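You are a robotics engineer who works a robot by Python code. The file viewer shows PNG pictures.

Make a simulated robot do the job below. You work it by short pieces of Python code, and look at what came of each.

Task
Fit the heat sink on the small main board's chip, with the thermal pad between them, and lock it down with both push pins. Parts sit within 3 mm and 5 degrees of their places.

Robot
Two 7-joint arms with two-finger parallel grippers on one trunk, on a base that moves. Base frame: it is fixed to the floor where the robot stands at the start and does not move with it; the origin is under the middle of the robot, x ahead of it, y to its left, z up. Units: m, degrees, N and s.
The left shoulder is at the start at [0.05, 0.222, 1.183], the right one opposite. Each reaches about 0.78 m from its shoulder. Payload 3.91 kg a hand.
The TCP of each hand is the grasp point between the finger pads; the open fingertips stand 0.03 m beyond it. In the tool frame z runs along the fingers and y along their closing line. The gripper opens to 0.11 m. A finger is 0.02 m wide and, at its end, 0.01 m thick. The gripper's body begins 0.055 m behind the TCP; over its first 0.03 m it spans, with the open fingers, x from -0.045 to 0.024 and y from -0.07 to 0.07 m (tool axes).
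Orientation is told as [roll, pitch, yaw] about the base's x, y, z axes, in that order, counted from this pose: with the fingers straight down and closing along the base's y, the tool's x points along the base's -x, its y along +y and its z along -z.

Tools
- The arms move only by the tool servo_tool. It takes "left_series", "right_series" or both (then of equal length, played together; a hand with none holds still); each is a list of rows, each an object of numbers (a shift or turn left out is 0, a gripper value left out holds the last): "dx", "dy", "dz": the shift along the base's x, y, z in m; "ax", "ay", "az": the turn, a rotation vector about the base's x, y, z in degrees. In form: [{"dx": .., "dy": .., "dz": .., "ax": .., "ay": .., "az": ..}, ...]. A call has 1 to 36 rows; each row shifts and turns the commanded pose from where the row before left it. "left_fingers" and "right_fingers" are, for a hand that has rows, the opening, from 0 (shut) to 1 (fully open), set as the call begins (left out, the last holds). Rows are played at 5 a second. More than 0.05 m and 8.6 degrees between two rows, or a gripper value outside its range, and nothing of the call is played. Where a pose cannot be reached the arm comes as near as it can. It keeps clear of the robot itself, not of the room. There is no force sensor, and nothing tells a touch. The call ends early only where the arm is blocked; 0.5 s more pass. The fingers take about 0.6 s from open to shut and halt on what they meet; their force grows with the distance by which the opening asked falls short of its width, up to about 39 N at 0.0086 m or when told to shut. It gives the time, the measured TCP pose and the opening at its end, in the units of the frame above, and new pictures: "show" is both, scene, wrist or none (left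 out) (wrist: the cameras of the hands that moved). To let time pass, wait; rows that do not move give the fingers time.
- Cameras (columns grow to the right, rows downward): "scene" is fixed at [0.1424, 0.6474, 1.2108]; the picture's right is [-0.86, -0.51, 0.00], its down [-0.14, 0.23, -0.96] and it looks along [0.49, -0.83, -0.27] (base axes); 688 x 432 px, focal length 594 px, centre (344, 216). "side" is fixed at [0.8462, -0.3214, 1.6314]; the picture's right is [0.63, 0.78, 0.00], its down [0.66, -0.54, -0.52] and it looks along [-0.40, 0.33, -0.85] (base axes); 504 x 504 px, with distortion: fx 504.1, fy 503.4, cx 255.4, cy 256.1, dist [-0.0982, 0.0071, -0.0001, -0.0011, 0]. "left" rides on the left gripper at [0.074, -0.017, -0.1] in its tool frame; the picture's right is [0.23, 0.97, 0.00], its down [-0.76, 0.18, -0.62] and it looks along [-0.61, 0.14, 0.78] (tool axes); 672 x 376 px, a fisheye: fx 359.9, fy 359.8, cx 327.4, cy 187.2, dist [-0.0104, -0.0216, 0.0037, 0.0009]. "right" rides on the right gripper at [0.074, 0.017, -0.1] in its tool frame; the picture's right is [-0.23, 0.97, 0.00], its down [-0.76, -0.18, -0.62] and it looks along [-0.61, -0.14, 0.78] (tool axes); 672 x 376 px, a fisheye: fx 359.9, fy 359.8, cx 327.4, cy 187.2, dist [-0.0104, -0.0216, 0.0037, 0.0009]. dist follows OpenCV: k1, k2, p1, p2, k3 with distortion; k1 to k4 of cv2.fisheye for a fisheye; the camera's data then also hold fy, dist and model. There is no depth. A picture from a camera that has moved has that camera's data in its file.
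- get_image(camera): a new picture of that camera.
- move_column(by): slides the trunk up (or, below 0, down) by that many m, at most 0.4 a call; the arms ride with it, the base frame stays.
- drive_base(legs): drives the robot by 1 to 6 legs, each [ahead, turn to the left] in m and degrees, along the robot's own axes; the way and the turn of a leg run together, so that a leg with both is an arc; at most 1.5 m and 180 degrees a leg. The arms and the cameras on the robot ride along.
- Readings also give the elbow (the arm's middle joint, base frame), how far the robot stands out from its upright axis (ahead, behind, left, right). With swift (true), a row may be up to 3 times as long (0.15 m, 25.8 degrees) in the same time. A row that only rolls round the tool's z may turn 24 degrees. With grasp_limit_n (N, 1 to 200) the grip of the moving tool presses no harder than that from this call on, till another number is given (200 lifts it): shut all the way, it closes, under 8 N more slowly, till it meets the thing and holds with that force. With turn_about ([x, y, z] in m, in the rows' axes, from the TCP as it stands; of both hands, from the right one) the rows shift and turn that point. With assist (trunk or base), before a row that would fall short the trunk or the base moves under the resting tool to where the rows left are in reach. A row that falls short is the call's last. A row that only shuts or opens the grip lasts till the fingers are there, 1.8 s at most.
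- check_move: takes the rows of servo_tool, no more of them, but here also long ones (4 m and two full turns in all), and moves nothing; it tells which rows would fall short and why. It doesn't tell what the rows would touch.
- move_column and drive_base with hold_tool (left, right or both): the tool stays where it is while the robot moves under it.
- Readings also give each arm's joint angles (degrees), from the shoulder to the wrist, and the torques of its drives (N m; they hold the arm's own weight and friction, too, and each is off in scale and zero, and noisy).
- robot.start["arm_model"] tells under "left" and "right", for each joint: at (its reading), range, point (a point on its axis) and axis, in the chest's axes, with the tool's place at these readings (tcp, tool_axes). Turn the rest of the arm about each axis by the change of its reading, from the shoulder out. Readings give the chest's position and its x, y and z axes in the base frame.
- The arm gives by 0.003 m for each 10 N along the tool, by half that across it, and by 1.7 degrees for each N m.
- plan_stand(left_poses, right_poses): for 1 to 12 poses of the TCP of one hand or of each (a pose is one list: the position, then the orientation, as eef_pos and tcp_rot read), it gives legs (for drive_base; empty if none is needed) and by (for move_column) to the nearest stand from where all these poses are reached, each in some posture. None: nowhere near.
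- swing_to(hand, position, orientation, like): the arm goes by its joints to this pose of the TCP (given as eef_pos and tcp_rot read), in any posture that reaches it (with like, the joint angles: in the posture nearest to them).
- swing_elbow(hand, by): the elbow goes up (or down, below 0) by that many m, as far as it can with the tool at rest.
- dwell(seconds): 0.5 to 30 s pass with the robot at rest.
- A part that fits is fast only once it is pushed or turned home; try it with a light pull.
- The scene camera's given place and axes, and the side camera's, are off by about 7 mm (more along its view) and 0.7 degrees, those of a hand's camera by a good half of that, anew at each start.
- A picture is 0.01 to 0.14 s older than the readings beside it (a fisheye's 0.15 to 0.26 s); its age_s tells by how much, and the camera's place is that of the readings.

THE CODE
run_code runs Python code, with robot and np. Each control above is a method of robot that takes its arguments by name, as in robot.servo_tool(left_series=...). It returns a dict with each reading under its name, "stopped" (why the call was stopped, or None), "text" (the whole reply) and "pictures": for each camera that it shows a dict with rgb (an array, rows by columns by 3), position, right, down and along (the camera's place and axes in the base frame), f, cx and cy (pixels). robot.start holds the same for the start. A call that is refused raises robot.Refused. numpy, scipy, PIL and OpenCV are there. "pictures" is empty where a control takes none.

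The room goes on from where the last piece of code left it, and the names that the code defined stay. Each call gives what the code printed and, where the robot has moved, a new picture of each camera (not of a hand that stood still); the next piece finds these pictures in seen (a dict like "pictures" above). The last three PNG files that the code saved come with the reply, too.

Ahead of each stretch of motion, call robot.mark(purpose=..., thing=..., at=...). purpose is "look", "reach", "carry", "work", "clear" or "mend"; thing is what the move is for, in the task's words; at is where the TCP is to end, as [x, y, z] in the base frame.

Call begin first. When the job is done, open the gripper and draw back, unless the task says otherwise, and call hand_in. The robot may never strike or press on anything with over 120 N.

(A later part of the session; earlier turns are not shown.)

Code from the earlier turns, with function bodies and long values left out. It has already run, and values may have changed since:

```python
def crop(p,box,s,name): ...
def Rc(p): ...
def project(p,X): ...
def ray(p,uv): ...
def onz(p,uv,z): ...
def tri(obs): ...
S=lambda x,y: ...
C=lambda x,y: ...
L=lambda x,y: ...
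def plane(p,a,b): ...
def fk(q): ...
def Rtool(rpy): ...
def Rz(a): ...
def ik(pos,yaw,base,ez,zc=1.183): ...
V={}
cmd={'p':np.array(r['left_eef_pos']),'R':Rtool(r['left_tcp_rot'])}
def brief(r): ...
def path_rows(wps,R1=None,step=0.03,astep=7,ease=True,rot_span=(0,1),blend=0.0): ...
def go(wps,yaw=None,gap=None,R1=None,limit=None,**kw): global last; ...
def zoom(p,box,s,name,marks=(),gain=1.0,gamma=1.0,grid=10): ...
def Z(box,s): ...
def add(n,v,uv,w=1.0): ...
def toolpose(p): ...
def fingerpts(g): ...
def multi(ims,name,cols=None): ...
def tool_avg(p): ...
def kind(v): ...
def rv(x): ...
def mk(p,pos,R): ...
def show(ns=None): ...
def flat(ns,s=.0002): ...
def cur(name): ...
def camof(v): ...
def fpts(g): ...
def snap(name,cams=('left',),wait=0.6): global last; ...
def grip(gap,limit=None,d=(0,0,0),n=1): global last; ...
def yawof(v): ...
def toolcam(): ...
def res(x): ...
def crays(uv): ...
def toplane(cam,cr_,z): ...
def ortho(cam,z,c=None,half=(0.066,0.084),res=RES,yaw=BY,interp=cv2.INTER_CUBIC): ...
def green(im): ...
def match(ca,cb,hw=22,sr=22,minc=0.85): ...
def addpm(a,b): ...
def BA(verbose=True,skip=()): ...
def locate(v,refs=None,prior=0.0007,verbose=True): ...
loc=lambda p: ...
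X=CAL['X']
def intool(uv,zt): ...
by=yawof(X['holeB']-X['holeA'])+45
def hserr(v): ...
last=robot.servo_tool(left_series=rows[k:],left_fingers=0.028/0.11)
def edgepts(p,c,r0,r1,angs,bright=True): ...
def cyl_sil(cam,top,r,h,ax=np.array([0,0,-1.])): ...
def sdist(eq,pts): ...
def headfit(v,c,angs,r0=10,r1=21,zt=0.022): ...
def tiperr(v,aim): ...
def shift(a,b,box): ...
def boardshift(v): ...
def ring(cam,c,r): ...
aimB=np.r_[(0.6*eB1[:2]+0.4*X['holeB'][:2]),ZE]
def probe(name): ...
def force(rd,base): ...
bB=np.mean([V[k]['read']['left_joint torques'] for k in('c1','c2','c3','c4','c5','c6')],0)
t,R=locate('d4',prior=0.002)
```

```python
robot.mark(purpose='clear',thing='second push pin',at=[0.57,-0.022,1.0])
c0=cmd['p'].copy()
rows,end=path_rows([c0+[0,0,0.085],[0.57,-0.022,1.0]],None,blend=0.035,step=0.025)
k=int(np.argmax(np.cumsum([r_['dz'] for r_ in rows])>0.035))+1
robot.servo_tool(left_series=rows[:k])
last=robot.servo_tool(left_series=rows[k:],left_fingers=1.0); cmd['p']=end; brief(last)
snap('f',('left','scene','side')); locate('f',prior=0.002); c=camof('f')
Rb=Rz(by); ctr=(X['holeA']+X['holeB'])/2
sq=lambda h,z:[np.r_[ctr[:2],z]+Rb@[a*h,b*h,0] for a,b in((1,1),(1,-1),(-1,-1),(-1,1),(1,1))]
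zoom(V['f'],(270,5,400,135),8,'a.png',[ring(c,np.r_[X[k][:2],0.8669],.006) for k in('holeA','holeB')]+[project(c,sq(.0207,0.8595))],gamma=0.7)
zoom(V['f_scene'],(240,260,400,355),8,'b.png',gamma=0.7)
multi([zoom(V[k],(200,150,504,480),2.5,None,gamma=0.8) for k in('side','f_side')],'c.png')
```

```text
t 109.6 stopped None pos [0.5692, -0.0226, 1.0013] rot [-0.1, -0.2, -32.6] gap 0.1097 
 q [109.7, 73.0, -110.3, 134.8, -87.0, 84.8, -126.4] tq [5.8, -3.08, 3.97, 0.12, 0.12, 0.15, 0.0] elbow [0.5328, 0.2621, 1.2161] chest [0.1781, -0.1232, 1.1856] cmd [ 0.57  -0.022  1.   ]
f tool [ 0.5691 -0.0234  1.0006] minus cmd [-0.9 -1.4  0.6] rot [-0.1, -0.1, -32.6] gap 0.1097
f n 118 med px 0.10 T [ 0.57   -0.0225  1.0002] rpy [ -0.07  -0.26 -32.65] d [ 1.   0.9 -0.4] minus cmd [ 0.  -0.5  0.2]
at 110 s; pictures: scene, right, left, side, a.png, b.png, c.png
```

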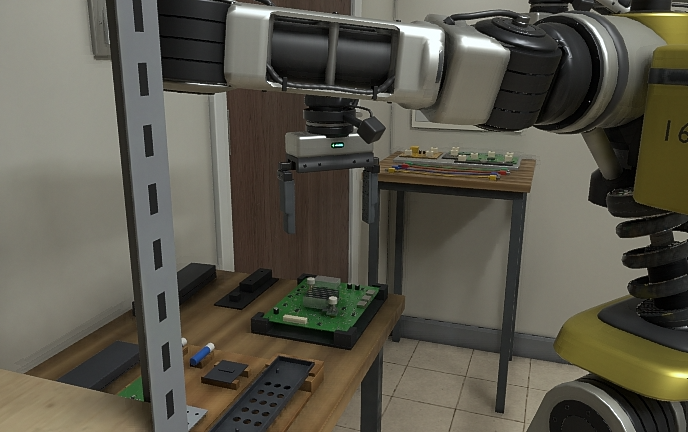

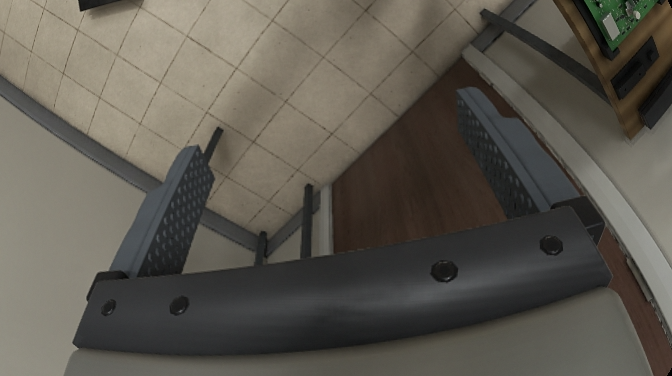

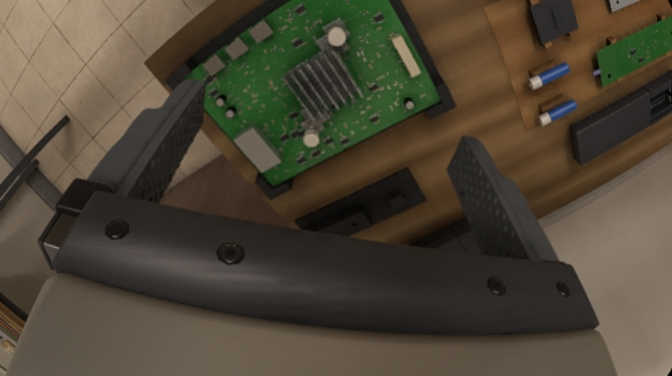

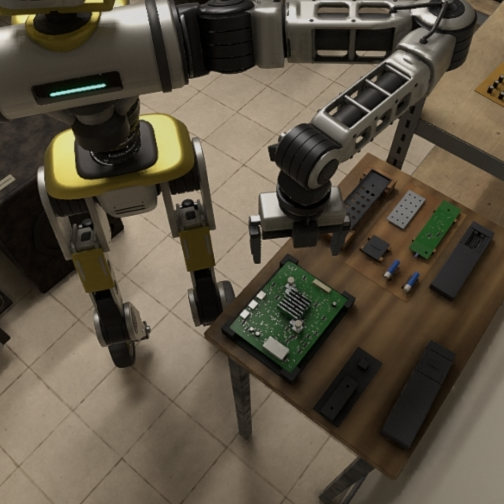

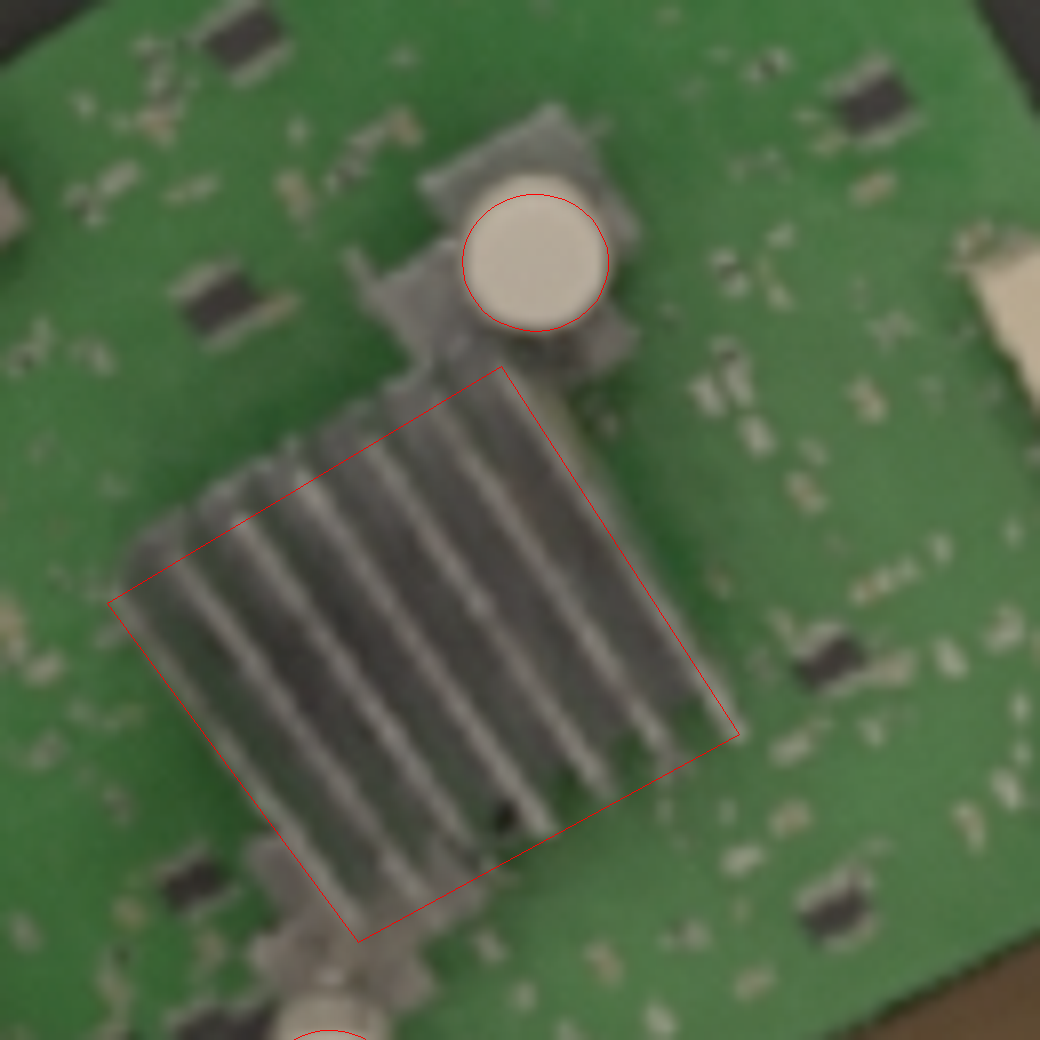

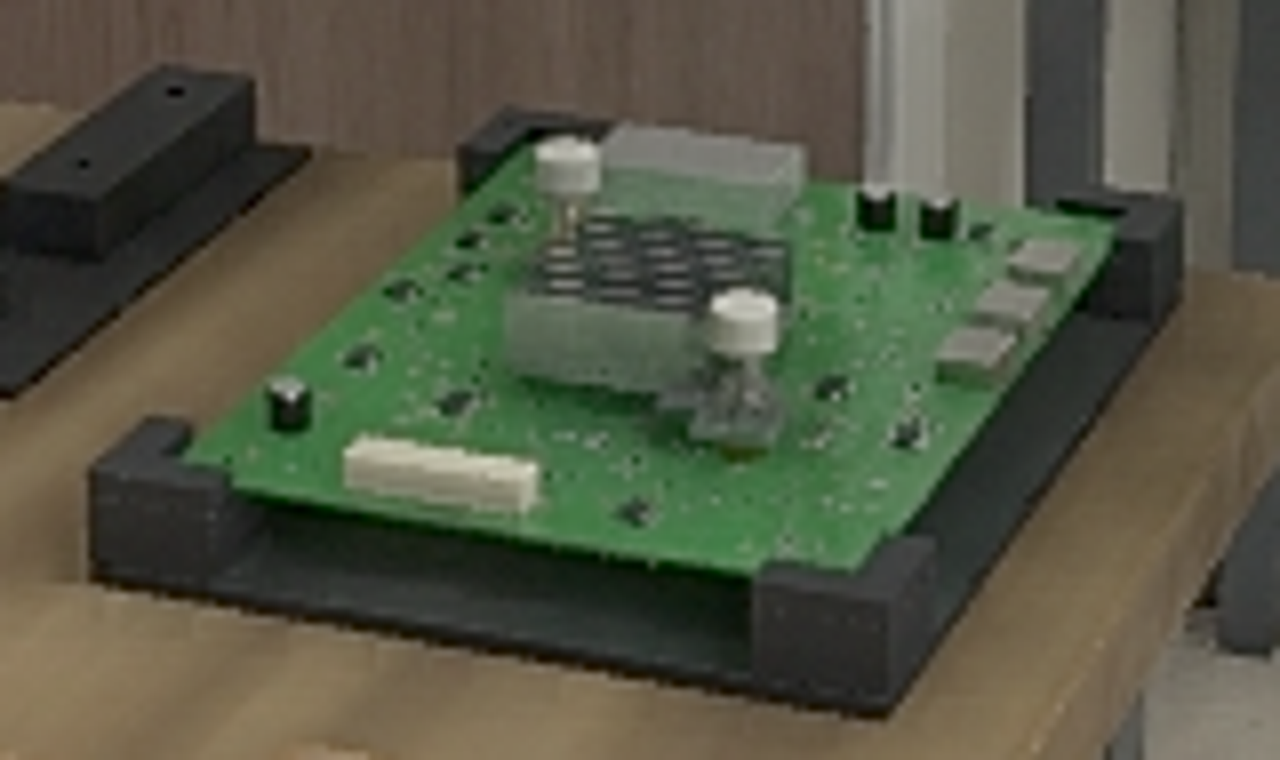

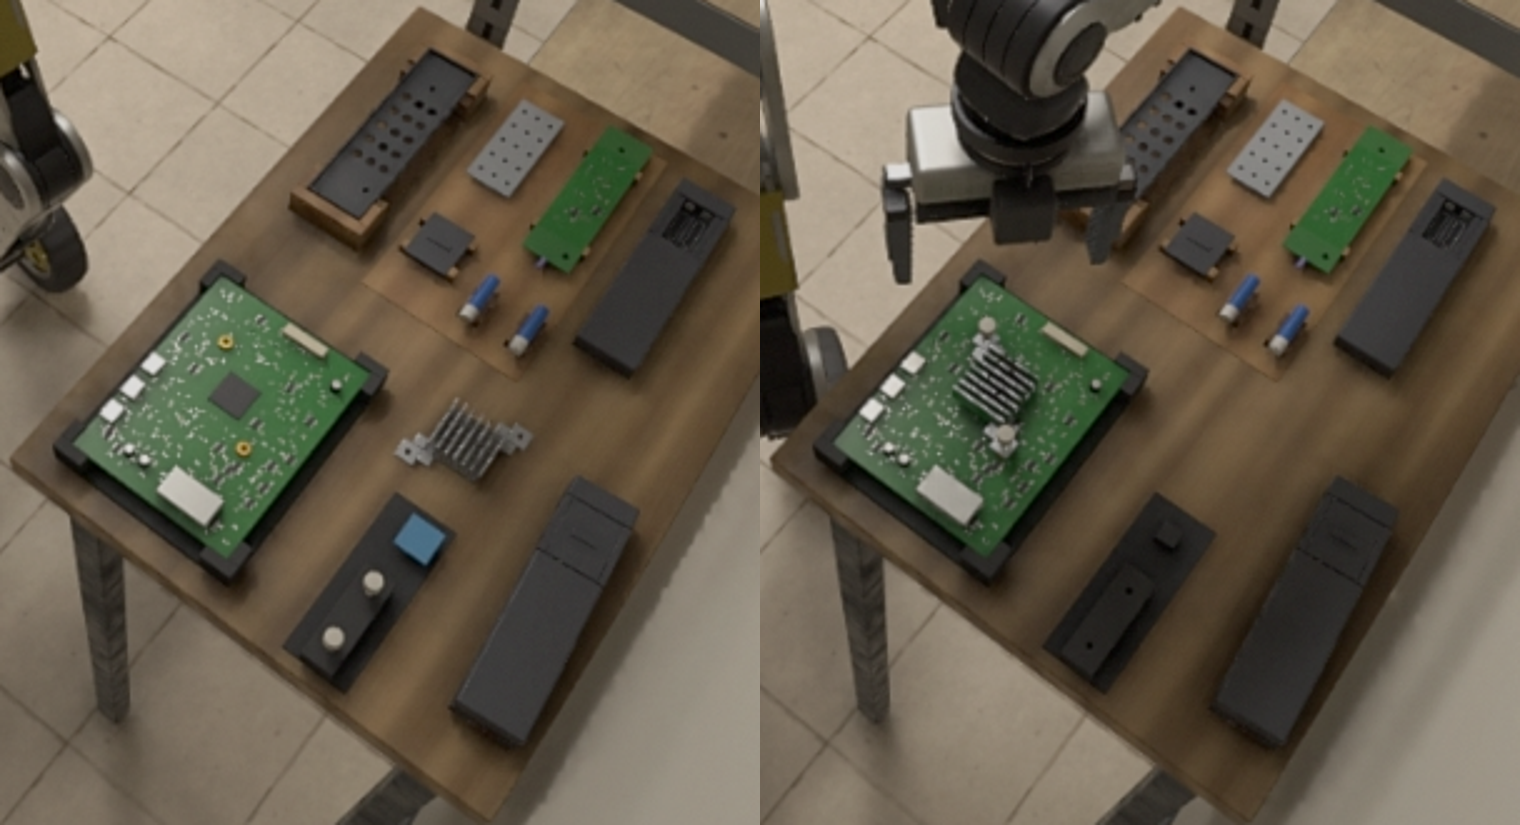

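Request:
hand_in()

```text
Handed in.
```

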